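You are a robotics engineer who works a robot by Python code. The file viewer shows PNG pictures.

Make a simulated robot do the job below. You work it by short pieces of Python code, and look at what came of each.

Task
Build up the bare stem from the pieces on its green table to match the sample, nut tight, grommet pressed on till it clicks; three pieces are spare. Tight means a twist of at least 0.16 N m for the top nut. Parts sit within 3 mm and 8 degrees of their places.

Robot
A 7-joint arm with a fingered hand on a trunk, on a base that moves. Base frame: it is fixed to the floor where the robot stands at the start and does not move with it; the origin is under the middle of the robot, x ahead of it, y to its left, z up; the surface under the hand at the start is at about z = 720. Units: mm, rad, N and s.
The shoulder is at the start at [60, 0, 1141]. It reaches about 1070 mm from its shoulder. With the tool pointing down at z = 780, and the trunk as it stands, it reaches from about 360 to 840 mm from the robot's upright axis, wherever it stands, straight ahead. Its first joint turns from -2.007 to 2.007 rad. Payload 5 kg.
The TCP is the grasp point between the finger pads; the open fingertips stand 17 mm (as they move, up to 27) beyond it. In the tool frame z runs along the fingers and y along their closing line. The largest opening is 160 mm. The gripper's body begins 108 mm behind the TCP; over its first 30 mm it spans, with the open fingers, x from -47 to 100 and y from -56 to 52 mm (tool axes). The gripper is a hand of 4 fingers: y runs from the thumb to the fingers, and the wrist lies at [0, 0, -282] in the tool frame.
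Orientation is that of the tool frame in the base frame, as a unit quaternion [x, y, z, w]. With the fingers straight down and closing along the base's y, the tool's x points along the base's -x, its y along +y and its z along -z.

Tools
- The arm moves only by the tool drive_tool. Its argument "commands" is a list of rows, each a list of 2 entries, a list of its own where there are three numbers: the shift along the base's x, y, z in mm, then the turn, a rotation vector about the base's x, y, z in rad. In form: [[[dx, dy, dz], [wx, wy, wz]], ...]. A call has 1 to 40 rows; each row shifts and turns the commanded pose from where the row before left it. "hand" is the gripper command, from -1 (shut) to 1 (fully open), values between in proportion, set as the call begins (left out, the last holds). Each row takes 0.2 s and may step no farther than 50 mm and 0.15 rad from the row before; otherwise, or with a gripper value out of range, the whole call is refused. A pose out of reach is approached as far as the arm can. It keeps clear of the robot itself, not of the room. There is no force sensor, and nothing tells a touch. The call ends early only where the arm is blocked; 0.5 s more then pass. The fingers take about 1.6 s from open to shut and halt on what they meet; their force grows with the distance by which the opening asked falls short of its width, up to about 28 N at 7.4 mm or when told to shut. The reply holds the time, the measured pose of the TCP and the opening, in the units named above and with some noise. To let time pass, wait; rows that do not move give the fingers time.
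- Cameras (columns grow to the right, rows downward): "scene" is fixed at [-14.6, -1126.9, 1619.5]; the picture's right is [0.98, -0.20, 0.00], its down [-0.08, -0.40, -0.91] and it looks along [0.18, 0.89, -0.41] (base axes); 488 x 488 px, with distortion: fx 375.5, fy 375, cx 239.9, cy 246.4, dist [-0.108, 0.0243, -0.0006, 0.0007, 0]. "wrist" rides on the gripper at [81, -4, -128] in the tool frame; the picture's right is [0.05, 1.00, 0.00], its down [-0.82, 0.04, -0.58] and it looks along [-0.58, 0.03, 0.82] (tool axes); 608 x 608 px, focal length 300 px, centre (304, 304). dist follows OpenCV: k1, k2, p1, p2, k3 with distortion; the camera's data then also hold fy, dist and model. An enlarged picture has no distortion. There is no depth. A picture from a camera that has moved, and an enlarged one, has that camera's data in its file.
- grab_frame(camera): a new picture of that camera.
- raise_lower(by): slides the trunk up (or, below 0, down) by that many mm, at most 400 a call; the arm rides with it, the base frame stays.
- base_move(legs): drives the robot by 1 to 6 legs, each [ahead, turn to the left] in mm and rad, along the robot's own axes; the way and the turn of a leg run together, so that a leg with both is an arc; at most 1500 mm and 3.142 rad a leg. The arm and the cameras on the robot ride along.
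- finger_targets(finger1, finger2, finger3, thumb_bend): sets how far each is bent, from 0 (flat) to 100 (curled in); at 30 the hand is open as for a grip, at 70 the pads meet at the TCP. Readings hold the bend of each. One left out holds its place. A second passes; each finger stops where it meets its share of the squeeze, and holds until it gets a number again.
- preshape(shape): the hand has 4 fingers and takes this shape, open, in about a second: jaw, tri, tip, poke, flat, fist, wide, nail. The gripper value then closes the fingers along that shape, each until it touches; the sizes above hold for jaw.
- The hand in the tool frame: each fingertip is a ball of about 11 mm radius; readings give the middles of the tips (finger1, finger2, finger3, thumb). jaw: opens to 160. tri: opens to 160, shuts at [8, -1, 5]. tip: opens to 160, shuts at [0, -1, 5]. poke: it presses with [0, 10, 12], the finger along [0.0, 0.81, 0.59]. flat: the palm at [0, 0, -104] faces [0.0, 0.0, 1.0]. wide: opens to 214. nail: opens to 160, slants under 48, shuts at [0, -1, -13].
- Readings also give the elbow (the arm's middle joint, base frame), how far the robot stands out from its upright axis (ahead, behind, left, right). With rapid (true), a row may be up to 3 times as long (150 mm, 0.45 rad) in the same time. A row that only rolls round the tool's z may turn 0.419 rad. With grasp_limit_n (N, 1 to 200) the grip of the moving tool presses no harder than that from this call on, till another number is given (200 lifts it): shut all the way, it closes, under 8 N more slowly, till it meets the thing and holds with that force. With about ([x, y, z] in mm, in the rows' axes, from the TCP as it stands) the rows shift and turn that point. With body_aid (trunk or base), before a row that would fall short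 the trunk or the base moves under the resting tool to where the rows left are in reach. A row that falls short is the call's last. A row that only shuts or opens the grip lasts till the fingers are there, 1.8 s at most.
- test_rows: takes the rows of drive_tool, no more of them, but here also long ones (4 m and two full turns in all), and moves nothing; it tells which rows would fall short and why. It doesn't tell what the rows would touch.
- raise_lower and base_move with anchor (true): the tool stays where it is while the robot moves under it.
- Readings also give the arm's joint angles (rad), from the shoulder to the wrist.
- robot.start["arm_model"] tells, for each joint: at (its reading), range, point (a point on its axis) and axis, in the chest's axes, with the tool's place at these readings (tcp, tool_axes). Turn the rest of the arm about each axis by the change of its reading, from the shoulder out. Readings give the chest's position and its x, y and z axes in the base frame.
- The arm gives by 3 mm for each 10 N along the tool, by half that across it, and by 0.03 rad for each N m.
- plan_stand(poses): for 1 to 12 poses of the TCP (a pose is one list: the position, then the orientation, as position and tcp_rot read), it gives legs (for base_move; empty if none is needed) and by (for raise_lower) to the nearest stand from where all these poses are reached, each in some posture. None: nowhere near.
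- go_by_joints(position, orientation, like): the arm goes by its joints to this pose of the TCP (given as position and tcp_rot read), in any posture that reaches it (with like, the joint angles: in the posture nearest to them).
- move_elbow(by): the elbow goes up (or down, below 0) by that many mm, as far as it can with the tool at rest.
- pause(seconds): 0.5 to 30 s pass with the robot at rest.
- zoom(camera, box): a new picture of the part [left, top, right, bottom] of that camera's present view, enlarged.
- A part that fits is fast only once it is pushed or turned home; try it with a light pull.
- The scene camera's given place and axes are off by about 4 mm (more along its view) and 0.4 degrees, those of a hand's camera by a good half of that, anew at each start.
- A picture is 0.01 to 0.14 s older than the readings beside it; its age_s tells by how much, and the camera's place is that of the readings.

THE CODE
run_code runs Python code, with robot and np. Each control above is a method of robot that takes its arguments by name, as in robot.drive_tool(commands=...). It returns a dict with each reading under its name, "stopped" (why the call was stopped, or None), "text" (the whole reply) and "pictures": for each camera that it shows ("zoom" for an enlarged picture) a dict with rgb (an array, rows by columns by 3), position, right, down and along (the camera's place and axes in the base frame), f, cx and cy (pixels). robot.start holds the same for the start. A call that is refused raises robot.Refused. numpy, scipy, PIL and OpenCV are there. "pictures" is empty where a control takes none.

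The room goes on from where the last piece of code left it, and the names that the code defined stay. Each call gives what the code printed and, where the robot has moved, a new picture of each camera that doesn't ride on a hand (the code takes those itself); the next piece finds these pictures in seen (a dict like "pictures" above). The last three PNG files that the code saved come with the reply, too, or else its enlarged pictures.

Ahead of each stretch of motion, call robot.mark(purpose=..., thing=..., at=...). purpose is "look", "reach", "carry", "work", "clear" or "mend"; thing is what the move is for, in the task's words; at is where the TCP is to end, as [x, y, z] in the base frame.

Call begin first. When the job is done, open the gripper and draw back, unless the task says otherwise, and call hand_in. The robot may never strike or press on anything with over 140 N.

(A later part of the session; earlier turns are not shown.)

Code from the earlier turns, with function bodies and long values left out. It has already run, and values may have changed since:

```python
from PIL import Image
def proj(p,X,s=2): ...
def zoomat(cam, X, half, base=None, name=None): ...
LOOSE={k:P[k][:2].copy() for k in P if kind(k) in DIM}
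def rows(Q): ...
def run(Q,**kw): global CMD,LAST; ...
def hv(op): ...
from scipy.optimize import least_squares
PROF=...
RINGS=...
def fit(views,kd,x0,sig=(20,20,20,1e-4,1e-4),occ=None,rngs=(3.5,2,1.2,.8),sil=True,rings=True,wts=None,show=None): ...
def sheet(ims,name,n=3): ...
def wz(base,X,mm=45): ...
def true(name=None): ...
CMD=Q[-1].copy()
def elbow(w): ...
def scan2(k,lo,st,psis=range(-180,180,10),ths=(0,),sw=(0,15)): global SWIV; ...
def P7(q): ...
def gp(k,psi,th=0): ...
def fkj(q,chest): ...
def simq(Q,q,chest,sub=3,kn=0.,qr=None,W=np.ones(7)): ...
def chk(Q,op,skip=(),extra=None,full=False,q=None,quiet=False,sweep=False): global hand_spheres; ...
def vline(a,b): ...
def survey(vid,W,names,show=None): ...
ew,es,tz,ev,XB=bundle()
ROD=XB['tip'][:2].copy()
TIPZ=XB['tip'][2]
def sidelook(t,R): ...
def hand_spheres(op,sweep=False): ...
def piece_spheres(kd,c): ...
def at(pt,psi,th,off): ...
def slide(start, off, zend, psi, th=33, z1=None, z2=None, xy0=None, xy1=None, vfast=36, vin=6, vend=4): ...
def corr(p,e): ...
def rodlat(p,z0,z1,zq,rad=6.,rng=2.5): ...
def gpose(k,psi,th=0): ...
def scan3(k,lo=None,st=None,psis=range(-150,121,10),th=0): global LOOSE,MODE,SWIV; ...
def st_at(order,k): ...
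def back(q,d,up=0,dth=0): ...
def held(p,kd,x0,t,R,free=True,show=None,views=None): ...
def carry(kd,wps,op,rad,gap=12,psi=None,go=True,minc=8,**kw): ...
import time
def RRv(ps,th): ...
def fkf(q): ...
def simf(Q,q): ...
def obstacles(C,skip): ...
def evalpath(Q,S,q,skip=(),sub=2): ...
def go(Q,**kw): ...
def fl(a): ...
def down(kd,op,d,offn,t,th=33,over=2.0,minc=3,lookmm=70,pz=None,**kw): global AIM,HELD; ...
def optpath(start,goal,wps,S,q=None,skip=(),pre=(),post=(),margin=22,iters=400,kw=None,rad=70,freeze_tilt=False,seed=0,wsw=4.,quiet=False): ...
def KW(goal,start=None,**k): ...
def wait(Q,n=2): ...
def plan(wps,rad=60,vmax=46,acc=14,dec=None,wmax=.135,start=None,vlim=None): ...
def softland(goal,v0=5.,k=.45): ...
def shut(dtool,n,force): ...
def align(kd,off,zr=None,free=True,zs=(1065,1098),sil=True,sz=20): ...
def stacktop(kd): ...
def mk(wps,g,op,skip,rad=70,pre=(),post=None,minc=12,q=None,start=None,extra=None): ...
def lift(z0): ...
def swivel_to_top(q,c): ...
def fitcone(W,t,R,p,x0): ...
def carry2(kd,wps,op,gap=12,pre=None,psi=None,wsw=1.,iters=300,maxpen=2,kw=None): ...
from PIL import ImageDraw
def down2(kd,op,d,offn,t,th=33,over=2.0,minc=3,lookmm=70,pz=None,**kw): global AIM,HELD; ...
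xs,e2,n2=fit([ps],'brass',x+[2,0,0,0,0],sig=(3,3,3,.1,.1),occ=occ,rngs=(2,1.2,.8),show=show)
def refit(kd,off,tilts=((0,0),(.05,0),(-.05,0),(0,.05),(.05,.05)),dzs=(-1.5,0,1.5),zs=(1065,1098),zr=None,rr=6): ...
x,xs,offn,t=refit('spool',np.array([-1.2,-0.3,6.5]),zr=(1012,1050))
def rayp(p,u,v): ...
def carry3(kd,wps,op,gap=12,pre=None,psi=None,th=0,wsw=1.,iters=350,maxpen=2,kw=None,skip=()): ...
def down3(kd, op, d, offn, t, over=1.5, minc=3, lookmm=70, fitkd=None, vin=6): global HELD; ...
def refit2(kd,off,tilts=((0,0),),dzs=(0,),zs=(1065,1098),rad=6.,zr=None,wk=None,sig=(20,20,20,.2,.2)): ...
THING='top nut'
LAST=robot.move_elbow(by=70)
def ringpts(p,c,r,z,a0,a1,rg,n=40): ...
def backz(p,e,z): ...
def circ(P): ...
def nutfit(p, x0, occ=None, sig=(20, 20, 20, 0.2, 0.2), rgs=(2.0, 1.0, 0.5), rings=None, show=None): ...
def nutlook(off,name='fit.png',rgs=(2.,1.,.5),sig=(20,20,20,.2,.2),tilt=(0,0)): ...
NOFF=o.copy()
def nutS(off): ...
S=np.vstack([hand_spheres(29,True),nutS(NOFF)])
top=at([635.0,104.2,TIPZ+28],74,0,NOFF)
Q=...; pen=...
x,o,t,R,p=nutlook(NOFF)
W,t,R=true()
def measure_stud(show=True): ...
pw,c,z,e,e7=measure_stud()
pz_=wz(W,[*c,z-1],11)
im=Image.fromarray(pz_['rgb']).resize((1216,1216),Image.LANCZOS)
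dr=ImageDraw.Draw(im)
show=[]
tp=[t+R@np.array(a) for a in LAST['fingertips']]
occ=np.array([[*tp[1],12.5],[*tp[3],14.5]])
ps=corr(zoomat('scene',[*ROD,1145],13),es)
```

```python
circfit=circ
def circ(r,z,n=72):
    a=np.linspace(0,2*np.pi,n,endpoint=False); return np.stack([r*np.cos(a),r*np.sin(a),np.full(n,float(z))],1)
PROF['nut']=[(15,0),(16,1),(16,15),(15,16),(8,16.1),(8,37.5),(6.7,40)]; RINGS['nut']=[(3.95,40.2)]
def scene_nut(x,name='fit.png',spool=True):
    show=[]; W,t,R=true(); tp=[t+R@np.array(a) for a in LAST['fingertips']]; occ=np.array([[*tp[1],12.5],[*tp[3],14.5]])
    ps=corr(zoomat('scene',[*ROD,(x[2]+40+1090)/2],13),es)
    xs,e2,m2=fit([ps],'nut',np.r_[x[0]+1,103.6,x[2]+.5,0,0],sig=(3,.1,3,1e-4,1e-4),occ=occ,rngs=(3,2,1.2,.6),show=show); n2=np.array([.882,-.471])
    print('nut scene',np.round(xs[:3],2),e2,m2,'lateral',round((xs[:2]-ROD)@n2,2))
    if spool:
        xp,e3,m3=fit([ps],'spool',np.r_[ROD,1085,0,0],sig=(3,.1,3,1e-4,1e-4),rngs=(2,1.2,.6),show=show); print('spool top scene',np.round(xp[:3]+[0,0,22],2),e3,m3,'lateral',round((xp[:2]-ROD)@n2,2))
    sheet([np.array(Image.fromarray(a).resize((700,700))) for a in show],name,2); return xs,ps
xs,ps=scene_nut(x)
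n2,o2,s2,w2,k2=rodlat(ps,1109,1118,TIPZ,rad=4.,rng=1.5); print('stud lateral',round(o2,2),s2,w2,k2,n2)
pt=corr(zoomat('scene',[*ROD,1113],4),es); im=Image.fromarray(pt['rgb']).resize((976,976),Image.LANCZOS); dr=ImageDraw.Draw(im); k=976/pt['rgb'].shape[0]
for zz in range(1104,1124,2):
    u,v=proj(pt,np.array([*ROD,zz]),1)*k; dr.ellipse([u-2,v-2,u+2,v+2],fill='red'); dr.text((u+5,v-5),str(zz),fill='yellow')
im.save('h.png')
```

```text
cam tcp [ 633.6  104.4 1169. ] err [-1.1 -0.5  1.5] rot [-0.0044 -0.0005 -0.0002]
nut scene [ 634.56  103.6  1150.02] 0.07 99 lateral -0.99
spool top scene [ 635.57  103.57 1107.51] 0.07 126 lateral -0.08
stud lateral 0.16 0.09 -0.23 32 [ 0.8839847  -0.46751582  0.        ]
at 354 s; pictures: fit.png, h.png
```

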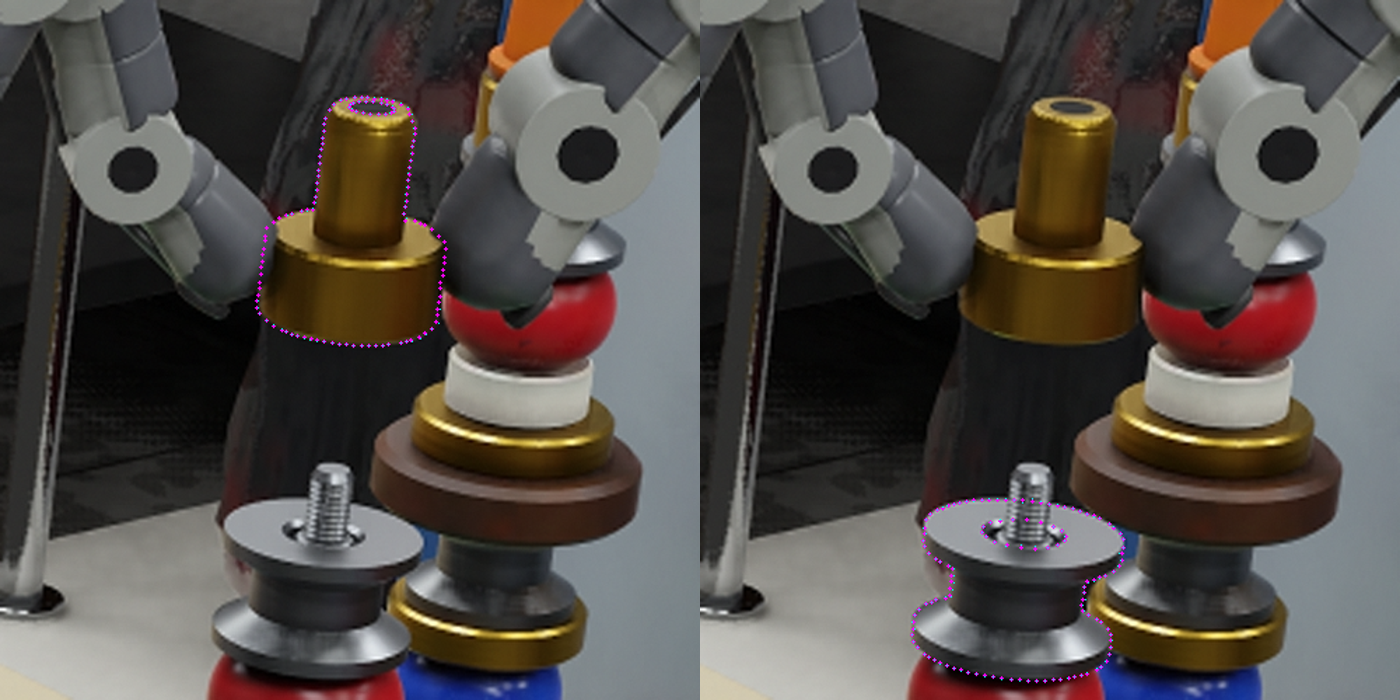

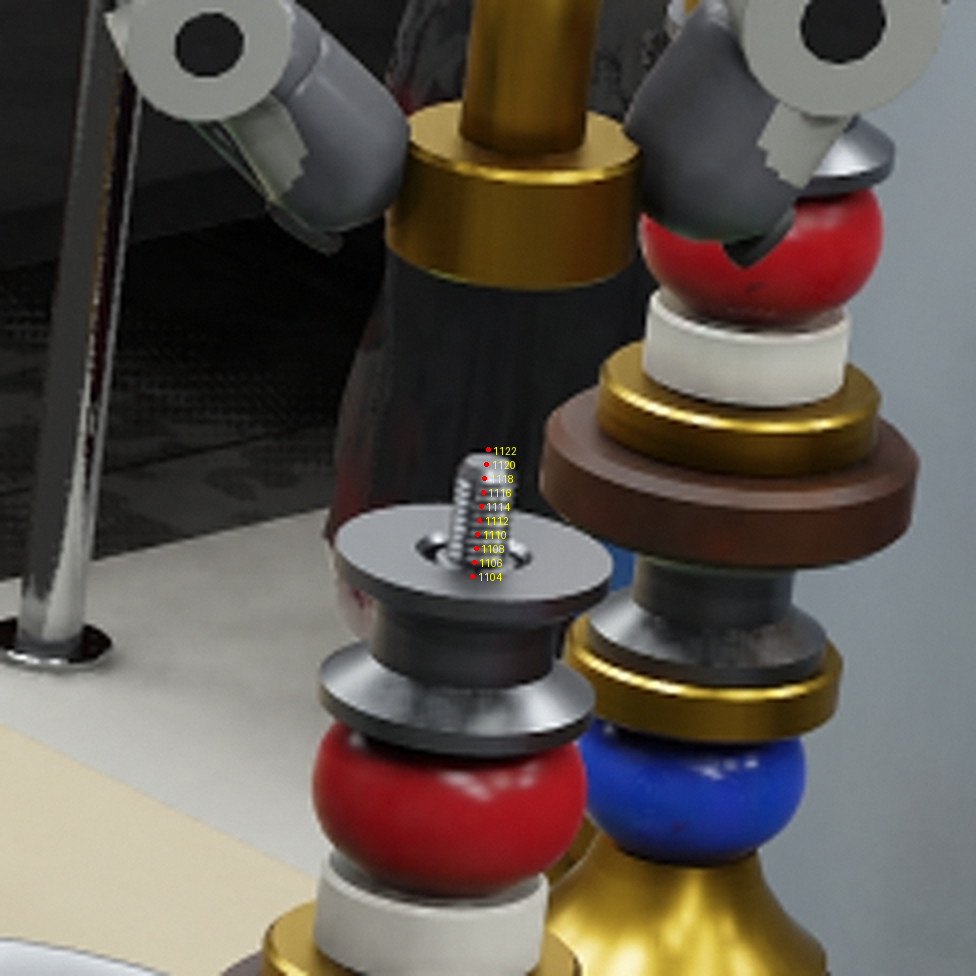

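```python
NOFF=o.copy()
e=CMD+[2.05,2.1,-26.8,0,0]
go(plan([CMD+[2.05,2.1,-14,0,0],e],rad=8,vmax=12,acc=6,dec=4))
x,o,t,R,p=nutlook(NOFF,name='w4.png'); xs,ps=scene_nut(x)
W,t,R=true(); pw=wz(W,[*ROD,1108],30); Image.fromarray(pw['rgb'][::-1,::-1]).resize((900,900),Image.LANCZOS).save('h.png')
```

```text
t 355.4 stop None pos [635.7, 106.7, 1141.2] err [-1.  -0.3  0.6] rot err [ 0.0028 -0.0004 -0.0001] grip 28.5 tips [-0.3, 23.7, 5.7] [0.1, -25.1, 4.0] q [0.035, 0.206, 0.309, 2.126, -0.337, 0.956, -2.791] elbow [335.9, 9.3, 1661.7] chest z 1290.4
cam tcp [ 635.5  106.8 1142.4] err [-1.2 -0.2  1.8] rot [ 0.0031 -0.0026 -0.0013]
nut bottom [ 636.14  105.97 1123.52] tilt [ 0.2  -0.41] 0.023 138 in tool [ 0.74 -0.8  18.87] axis in tool deg [0.1  0.24]
cam tcp [ 635.5  106.8 1142.4] err [-1.2 -0.2  1.8] rot [ 0.0031 -0.0026 -0.0013]
nut scene [ 636.    103.6  1123.99] 0.1 99 lateral 0.28
spool top scene [ 635.49  103.57 1107.51] 0.07 128 lateral -0.16
cam tcp [ 635.5  106.8 1142.4] err [-1.2 -0.2  1.8] rot [ 0.0031 -0.0026 -0.0013]
at 355 s; pictures: scene, w4.png, fit.png, h.png
```

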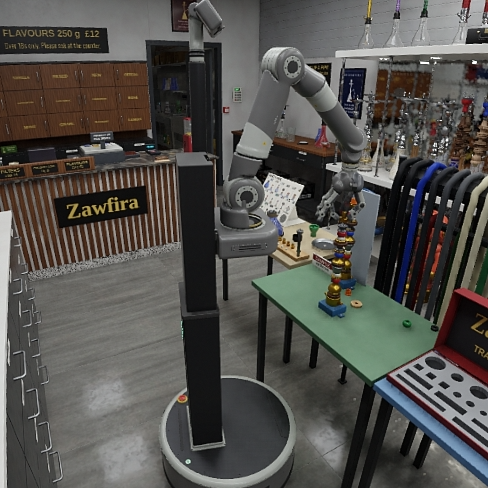

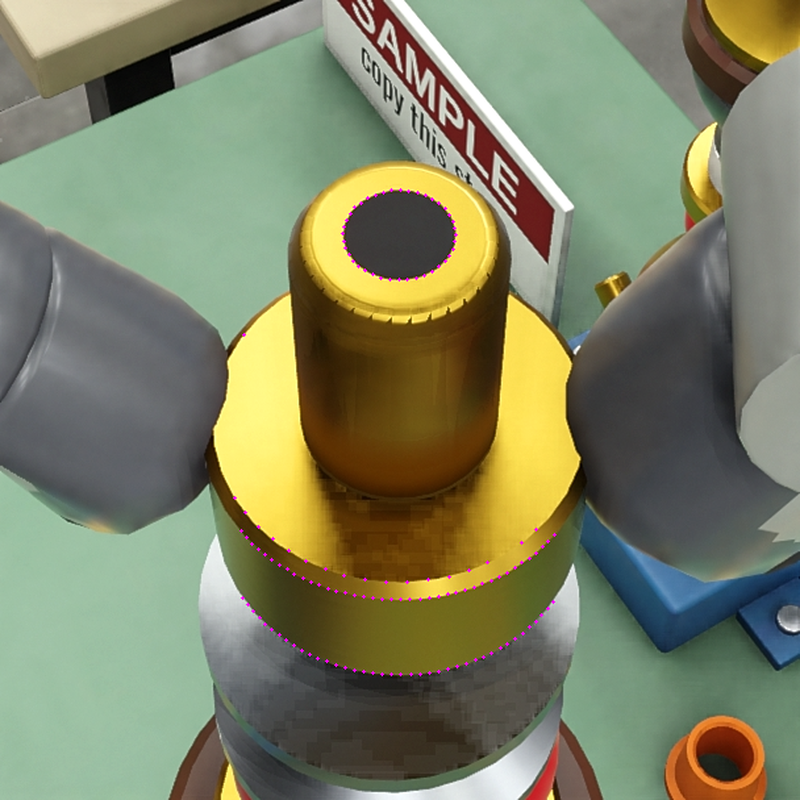

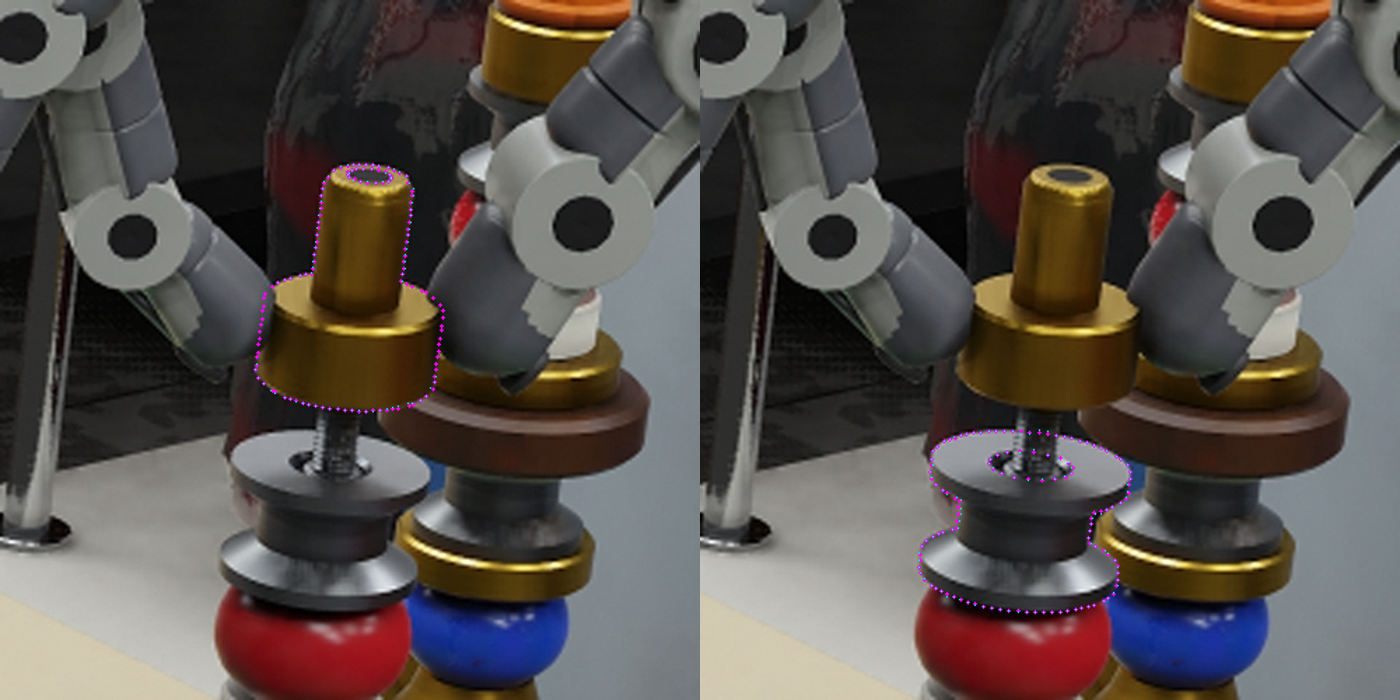

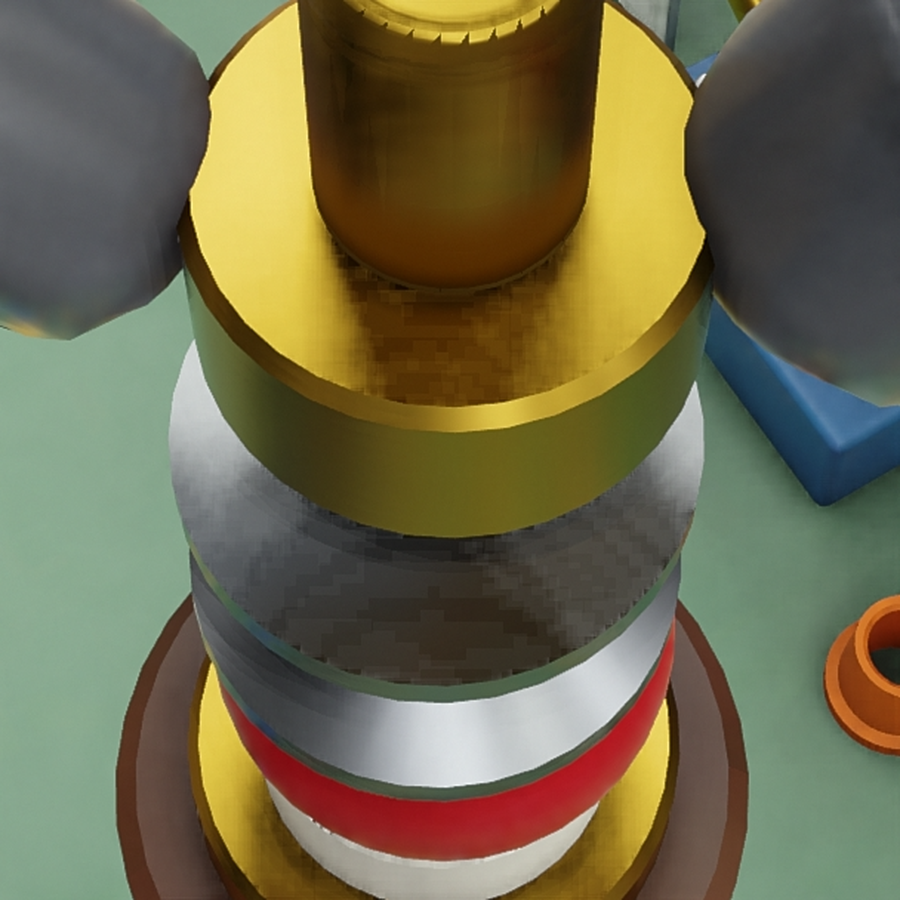

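```python
run(np.array([CMD+[0,0,-z,0,0] for z in (0,2,4,5.5,6.7)]))
x,o,t,R,p=nutlook(NOFF,name='w4.png'); xs,ps=scene_nut(x,spool=False)
```

```text
t 356.4 stop None pos [636.5, 105.9, 1134.0] err [-0.2 -1.1  0.1] rot err [ 0.0028 -0.0004 -0.0001] grip 28.5 tips [-0.3, 23.7, 5.7] [0.1, -25.1, 4.0] q [0.033, 0.218, 0.309, 2.131, -0.337, 0.935, -2.782] elbow [340.9, 9.8, 1660.2] chest z 1290.4
cam tcp [ 637.2  106.4 1135. ] err [ 0.5 -0.6  1.1] rot [ 0.0035 -0.0017 -0.0007]
nut bottom [ 637.8   105.76 1116.02] tilt [ 0.85 -0.46] 0.019 139 in tool [ 0.54 -0.69 18.99] axis in tool deg [0.72 0.17]
cam tcp [ 637.2  106.4 1135. ] err [ 0.5 -0.6  1.1] rot [ 0.0035 -0.0017 -0.0007]
nut scene [ 636.58  103.6  1117.05] 0.09 99 lateral 0.79
at 356 s; pictures: scene, w4.png, fit.png
```

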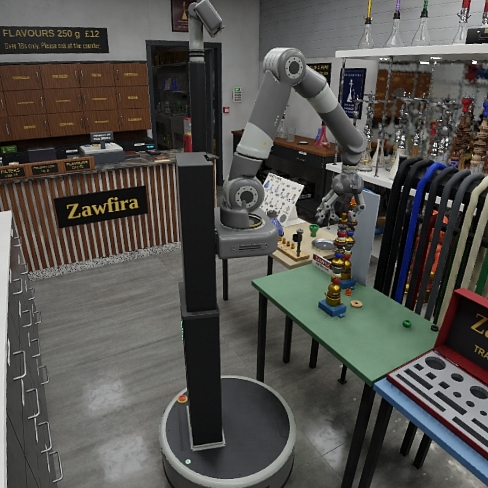

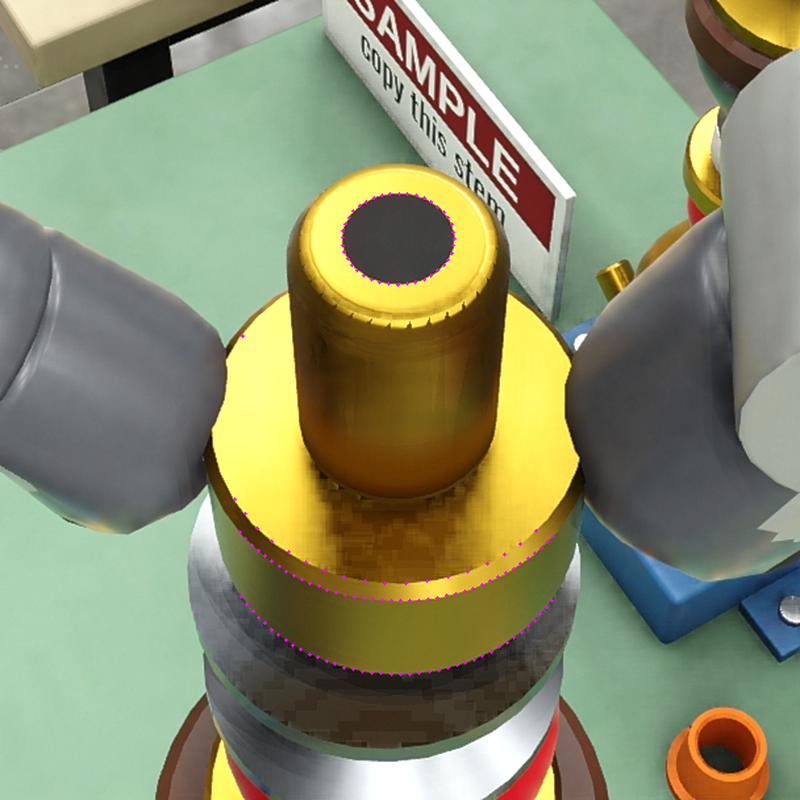

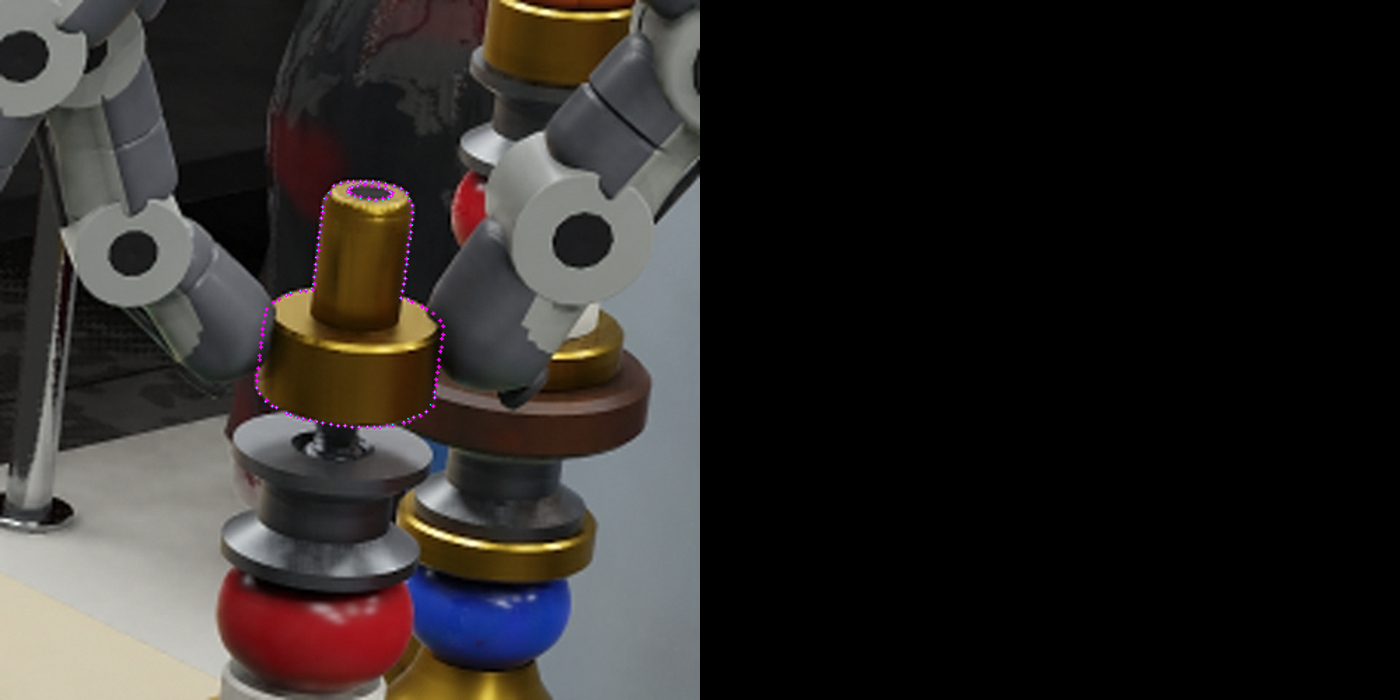

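```python
run(np.array([CMD+[-.14*z,0,-z,0,0] for z in (0,1.8,3.6,5.0)]))
x,o,t,R,p=nutlook(NOFF,name='w4.png'); xs,ps=scene_nut(x,spool=False)
```

```text
t 357.3 stop None pos [636.5, 106.2, 1130.0] err [ 0.5 -0.8  1.1] rot err [ 0.004  -0.002  -0.0001] grip 28.6 tips [-0.3, 23.7, 5.7] [0.1, -25.1, 4.0] q [0.031, 0.223, 0.309, 2.136, -0.337, 0.922, -2.772] elbow [341.6, 9.8, 1657.2] chest z 1290.5
cam tcp [ 635.9  107.9 1130.5] err [-0.1  0.9  1.6] rot [ 0.0037 -0.0025 -0.0013]
nut bottom [ 636.34  106.83 1111.94] tilt [-0.04  0.14] 0.019 139 in tool [ 1.   -0.69 18.6 ] axis in tool deg [-0.32 -0.2 ]
cam tcp [ 635.9  107.9 1130.5] err [-0.1  0.9  1.6] rot [ 0.0037 -0.0025 -0.0013]
nut scene [ 635.89  103.6  1113.39] 0.09 99 lateral 0.18
at 357 s; pictures: scene, w4.png, fit.png
```

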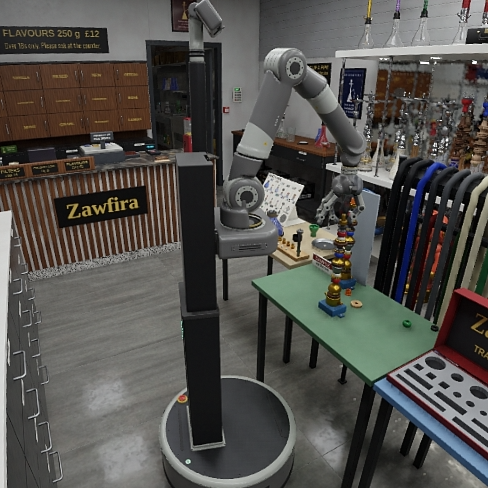

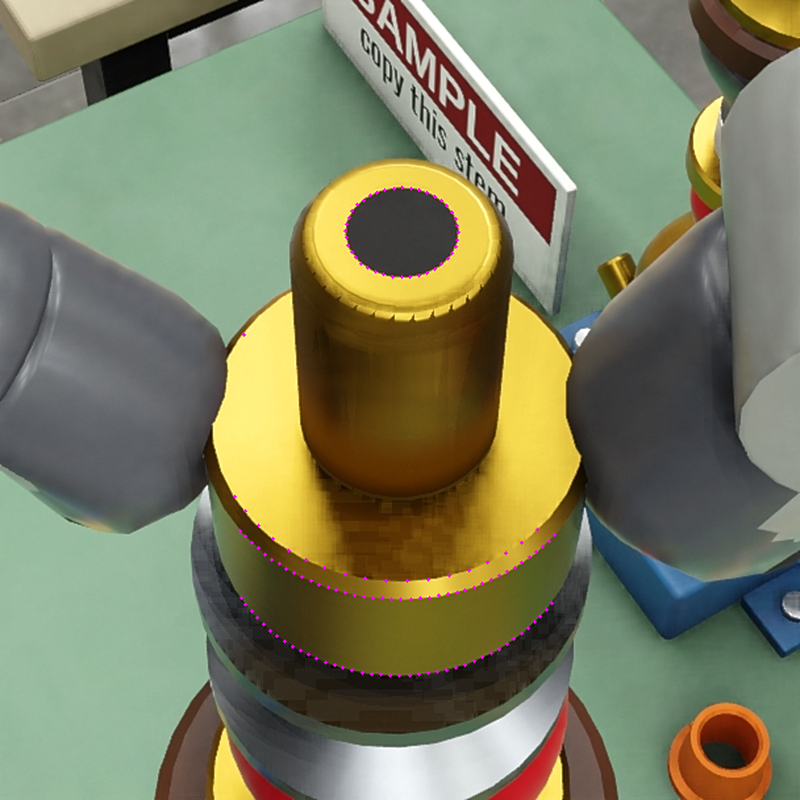

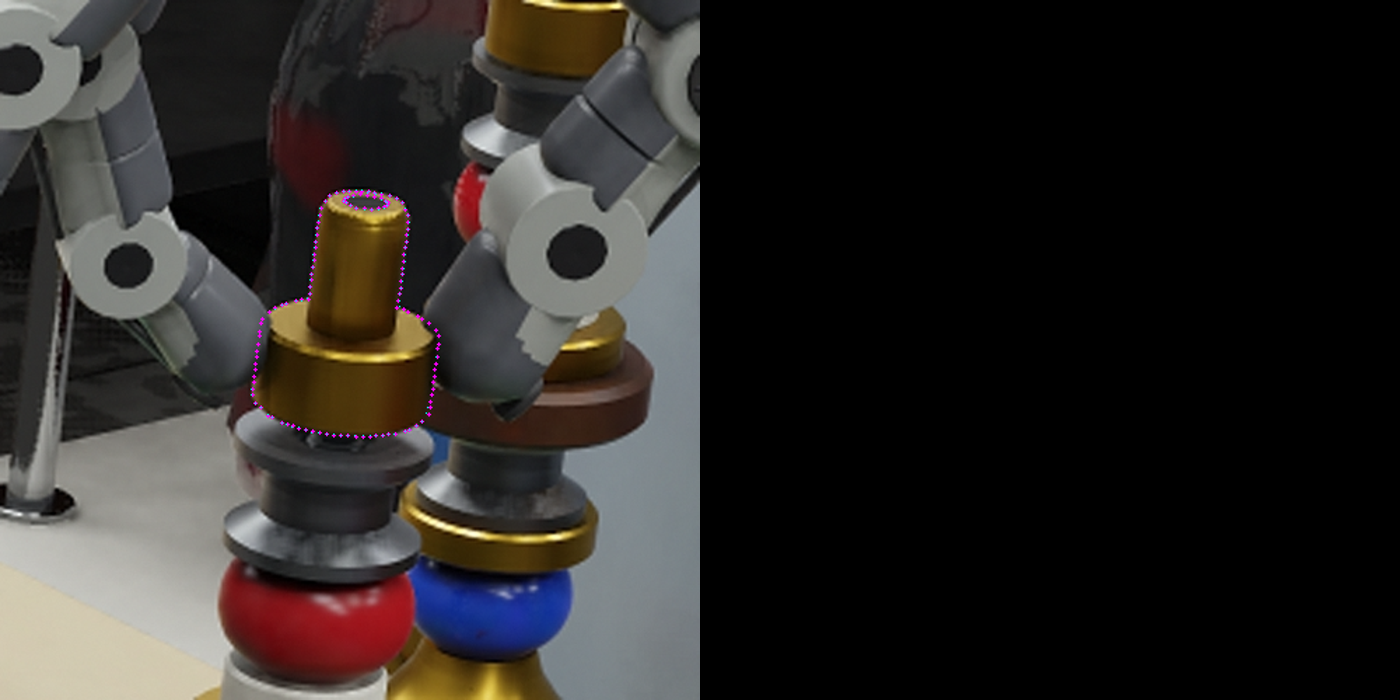

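```python
def rollQ(dpsi,shift=(0,0,0),w=.40,endshift=(0,0,0)):
    # first and last rows may shift; the rest only roll
    a=abs(np.radians(dpsi)); s=np.sign(dpsi); ramp=[.11,.27]; rest=a-2*sum(ramp); n=int(np.ceil(rest/w))
    st=ramp+[rest/n]*n+ramp[::-1] if rest>.2 else [a/int(np.ceil(a/.11))]*int(np.ceil(a/.11))
    Q=[CMD.copy()]
    for i,d_ in enumerate(st):
        q=Q[-1].copy(); q[3]+=s*np.degrees(d_)
        if i==0: q[:3]+=shift
        if i==len(st)-1: q[:3]+=endshift
        Q.append(q)
    return np.array(Q)
Q=rollQ(-312,(-.6,-1.3,-1.0)); print(np.round(np.array(rows(Q))[[0,1,5,-1]].reshape(4,6),3).tolist(),len(Q)-1)
D,V,names,qs=evalpath(Q,hand_spheres(29,True),LAST['joint angles'],('stack','rod')); print({n:int(v) for n,v in zip(names,V.min(1)) if v<120},np.round(qs[-1],2))
tr=robot.test_rows(commands=rows(Q))['text']; print(tr[:60])
if tr.startswith('every'):
    robot.mark(purpose='work',thing=THING,at=fl(Q[-1])); run(Q)
    x,o,t,R,p=nutlook(NOFF,name='w4.png',rgs=(3,2,1,.5)); xs,ps=scene_nut(x,spool=False)
```

```text
[[-0.6, -1.3, -1.0, 0.0, 0.0, -0.11], [0.0, 0.0, 0.0, 0.0, 0.0, -0.27], [0.0, 0.0, 0.0, 0.0, 0.0, -0.39], [0.0, 0.0, 0.0, 0.0, 0.0, -0.11]] 16
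{'samp': 86} [-0.68  0.24 -0.48  2.14 -0.09  0.92  2.45]
every row is in reach
fingertips at the last pose, as now be
t 360.8 stop None pos [633.0, 106.4, 1128.7] err [-2.4  0.7  0.8] rot err [ 0.0017 -0.001   0.    ] grip 28.9 tips [-0.3, 23.7, 5.7] [0.1, -25.1, 4.0] q [-0.695, 0.243, -0.49, 2.142, -0.08, 0.923, 2.44] elbow [329.1, 68.7, 1656.5] chest z 1291.1
cam tcp [ 632.9  108.6 1128.5] err [-2.5  2.8  0.6] rot [ 0.0038  0.0007 -0.0004]
nut bottom [ 633.73  108.43 1110.31] tilt [-0.06  0.1 ] 0.02 139 in tool [ 0.61 -0.59 18.17] axis in tool deg [-0.21 -0.2 ]
cam tcp [ 632.9  108.6 1128.5] err [-2.5  2.8  0.6] rot [ 0.0038  0.0007 -0.0004]
nut scene [ 635.65  103.6  1112.34] 0.11 72 lateral -0.03
at 361 s; pictures: scene, w4.png, fit.png
```

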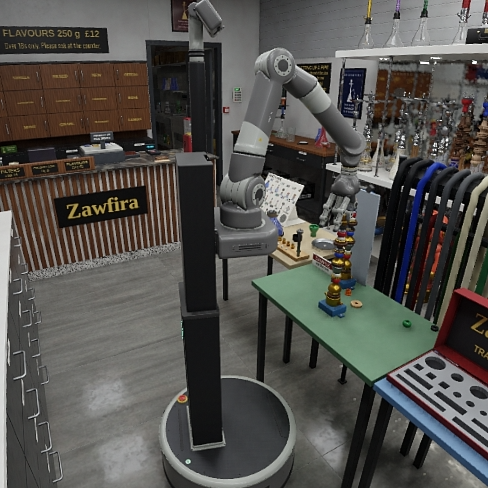

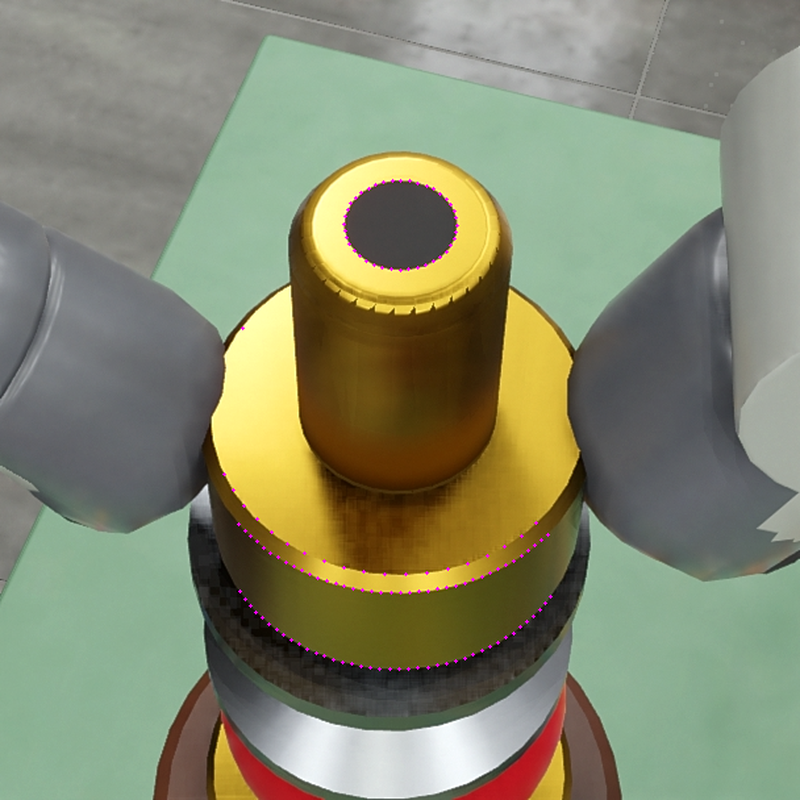

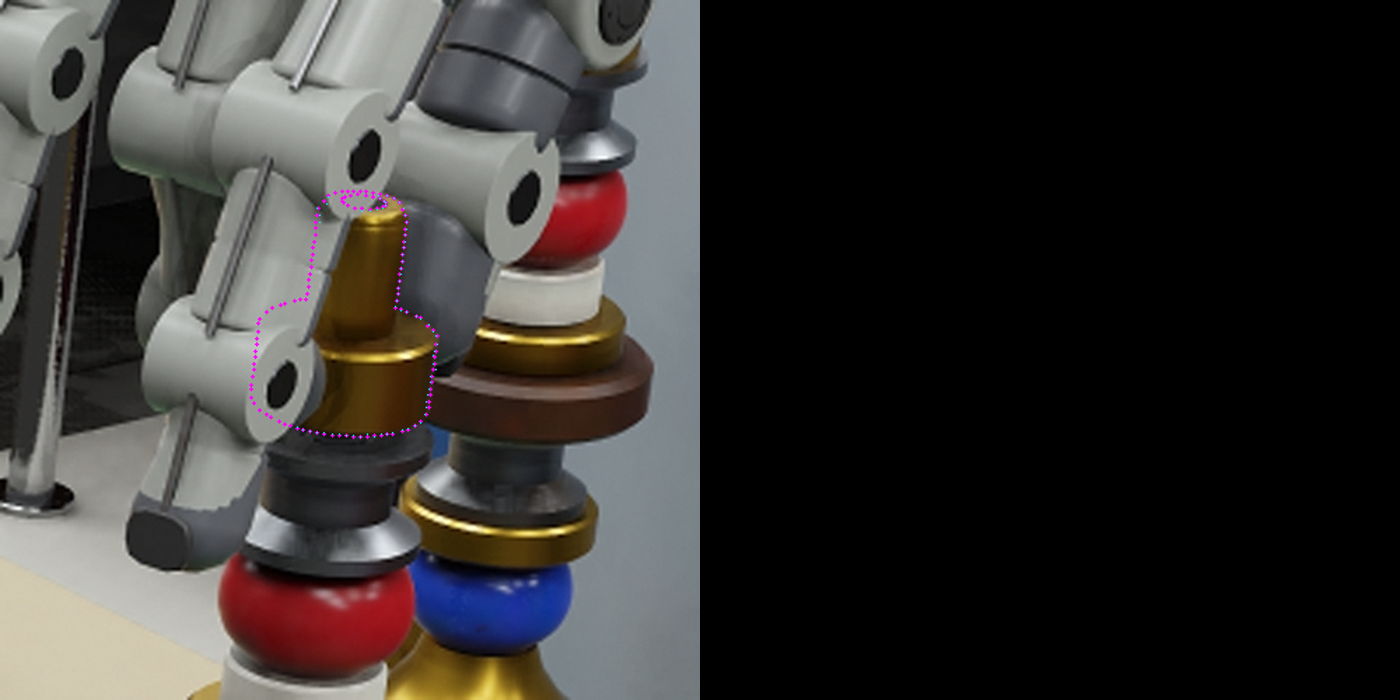

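```python
P0,PM,P1=np.array([635.7,107.0]),np.array([634.6,106.2]),np.array([633.6,107.7]); ZC=1126.6; TURN=312
def unwind(psi,z):
    Q=rollQ(psi-CMD[3],np.r_[PM-CMD[:2],0],endshift=np.r_[P0-PM,z-CMD[2]]); return go(wait(Q,1),hand=hv(46))
def stroke(dpsi,force,end=P1,w=.40):
    Q=rollQ(-dpsi,np.r_[PM-CMD[:2],0],w=w,endshift=np.r_[end-PM,0]); return go(wait(Q,1),hand=-1,grasp_limit_n=force)
robot.mark(purpose='work',thing=THING,at=[float(P0[0]),float(P0[1]),ZC])
unwind(76,ZC); print(LAST['bend'])
x,o,t,R,p=nutlook([.7,-.6,16],name='h.png',rgs=(3,2,1,.5)); xs,ps=scene_nut(x,spool=False)
if abs(o[0])<2 and abs(o[1])<2.5:
    stroke(336,10); TURN+=336
    x,o,t,R,p=nutlook(o,name='w4.png',rgs=(3,2,1,.5)); xs,ps=scene_nut(x,spool=False)
```

```text
t 365.5 stop None pos [635.0, 106.5, 1124.6] err [-0.7 -0.5 -2. ] rot err [ 0.0025 -0.0032  0.0005] grip 47.5 tips [0.3, 34.2, 6.6] [0.0, -36.0, 3.8] q [0.009, 0.229, 0.283, 2.143, -0.33, 0.906, -2.805] elbow [345.7, 8.4, 1659.4] chest z 1290.6
[1.0, 59.0, 3.0, 58.0]
cam tcp [ 634.8  106.6 1126.2] err [-0.9 -0.4 -0.4] rot [ 0.003  -0.0032  0.0011]
nut bottom [ 635.94  105.96 1111.4 ] tilt [0.17 0.12] 0.017 160 in tool [ 0.37 -1.18 14.79] axis in tool deg [-0.07 -0.3 ]
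cam tcp [ 634.8  106.6 1126.2] err [-0.9 -0.4 -0.4] rot [ 0.003  -0.0032  0.0011]
nut scene [ 635.87  103.6  1112.3 ] 0.08 127 lateral 0.16
t 370.6 stop None pos [634.2, 107.4, 1125.1] err [ 0.6 -0.3 -1.5] rot err [ 0.0013  0.0015 -0.0004] grip 27.5 tips [1.0, 24.0, 6.1] [-0.7, -25.4, 4.4] q [-0.787, 0.262, -0.592, 2.143, -0.037, 0.922, 2.787] elbow [330.3, 80.7, 1657.0] chest z 1290.6
cam tcp [ 634.2  105.9 1124.9] err [ 0.6 -1.8 -1.7] rot [ 0.0033  0.0024 -0.0016]
nut bottom [ 635.59  105.78 1109.37] tilt [0.05 0.14] 0.021 147 in tool [ 0.44 -1.35 15.54] axis in tool deg [-0.14 -0.03]
cam tcp [ 634.2  105.9 1124.9] err [ 0.6 -1.8 -1.7] rot [ 0.0033  0.0024 -0.0016]
nut scene [ 635.85  103.6  1111.17] 0.09 109 lateral 0.15
at 371 s; pictures: scene, h.png, w4.png, fit.png
```

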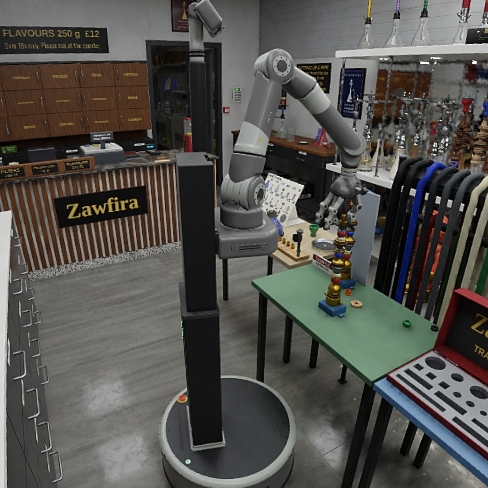

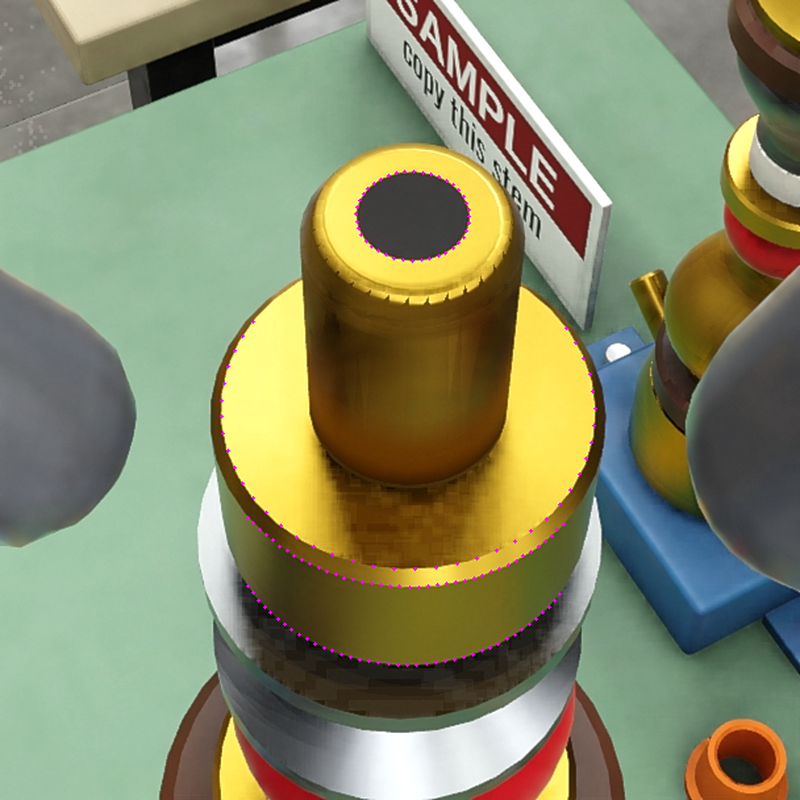

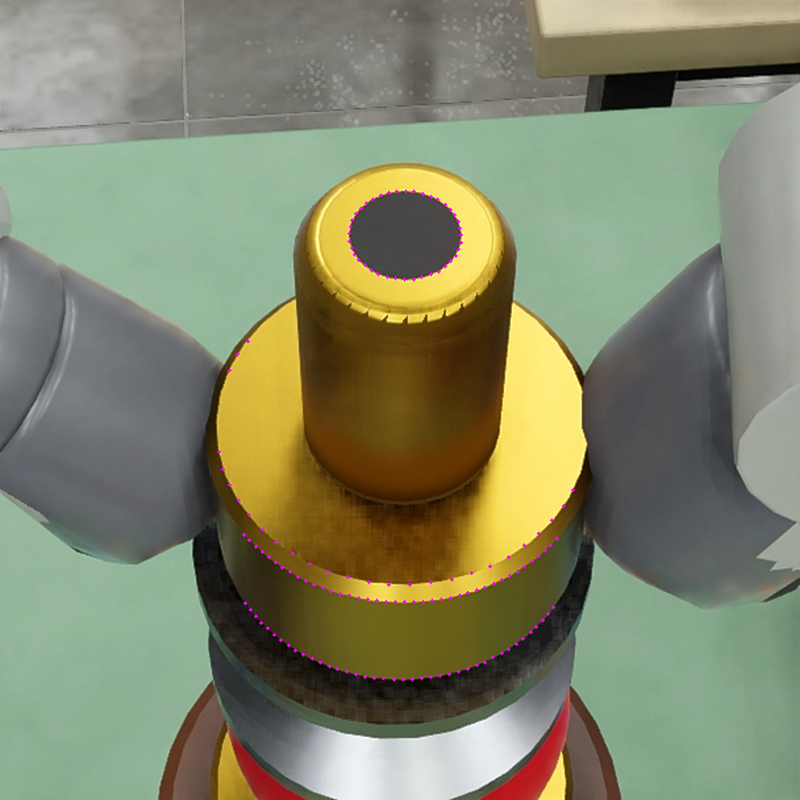

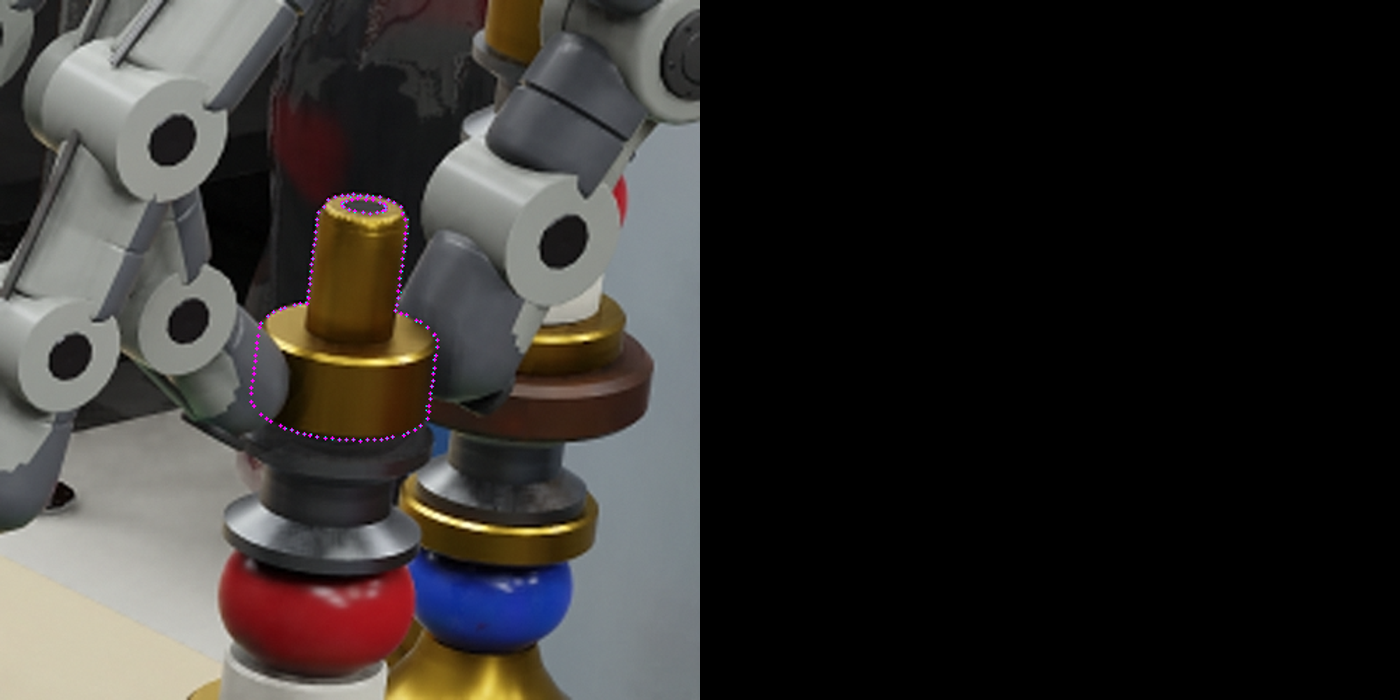

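```python
P1=np.array([634.2,106.5]); ZS=[1111.17]
for i in range(2):
    ZC-=(.7,1.15)[i]; robot.mark(purpose='work',thing=THING,at=[float(P0[0]),float(P0[1]),ZC])
    if unwind(76,ZC) is None or LAST['stopped']: break
    if stroke(336,10,end=P1) is None or LAST['stopped']: break
    TURN+=336
    x,o,t,R,p=nutlook([.4,-1.2,15.8],name='w4.png',rgs=(3,2,1,.5)); xs,ps=scene_nut(x,spool=False); ZS.append(xs[2])
    if abs(ZS[-2]-ZS[-1]-1.167)>.25: break
print(np.round(ZS,2),TURN)
```

```text
t 375.5 stop None pos [636.2, 106.9, 1124.6] err [ 0.5 -0.1 -1.3] rot err [-0.0016 -0.0012  0.0034] grip 45.5 tips [0.6, 33.1, 5.6] [-0.2, -35.4, 4.1] q [0.049, 0.236, 0.328, 2.14, -0.347, 0.906, -2.791] elbow [346.6, 5.3, 1658.2] chest z 1290.6
t 380.5 stop None pos [634.0, 105.5, 1125.2] err [-0.2 -1.  -0.7] rot err [ 0.0028  0.0002 -0.0032] grip 26.6 tips [0.3, 24.0, 5.7] [-0.3, -26.2, 4.1] q [-0.796, 0.264, -0.606, 2.147, -0.026, 0.915, 2.782] elbow [329.8, 78.7, 1657.0] chest z 1290.6
cam tcp [ 633.8  105.8 1125.4] err [-0.4 -0.7 -0.5] rot [ 0.0055  0.     -0.0036]
nut bottom [ 634.84  106.52 1109.68] tilt [0.01 0.23] 0.02 146 in tool [-0.41 -1.15 15.76] axis in tool deg [-0.26 -0.27]
cam tcp [ 633.8  105.8 1125.4] err [-0.4 -0.7 -0.5] rot [ 0.0055  0.     -0.0036]
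nut scene [ 635.88  103.6  1110.1 ] 0.12 109 lateral 0.18
t 385.4 stop None pos [634.5, 106.5, 1124.1] err [-1.2 -0.5 -0.6] rot err [-0.0023 -0.0068  0.0034] grip 44.2 tips [-0.6, 33.0, 6.8] [0.7, -35.8, 4.8] q [0.038, 0.232, 0.318, 2.145, -0.346, 0.901, -2.789] elbow [345.5, 10.3, 1658.1] chest z 1290.6
t 390.3 stop None pos [632.7, 106.4, 1122.6] err [-1.5 -0.1 -2.1] rot err [ 0.      0.     -0.0032] grip 26.6 tips [0.3, 23.1, 6.0] [0.3, -25.9, 3.5] q [-0.78, 0.262, -0.585, 2.147, -0.037, 0.915, 2.796] elbow [330.2, 79.4, 1656.0] chest z 1290.5
cam tcp [ 634.   106.8 1124.1] err [-0.2  0.3 -0.7] rot [ 0.0013 -0.0002 -0.0048]
nut bottom [ 635.48  106.97 1107.99] tilt [0.01 0.11] 0.022 142 in tool [ 0.13 -1.48 16.11] axis in tool deg [-0.05 -0.13]
cam tcp [ 634.   106.8 1124.1] err [-0.2  0.3 -0.7] rot [ 0.0013 -0.0002 -0.0048]
nut scene [ 635.85  103.6  1108.97] 0.12 109 lateral 0.15
[1111.17 1110.1  1108.97] 1320
at 390 s; pictures: scene, w4.png, fit.png
```

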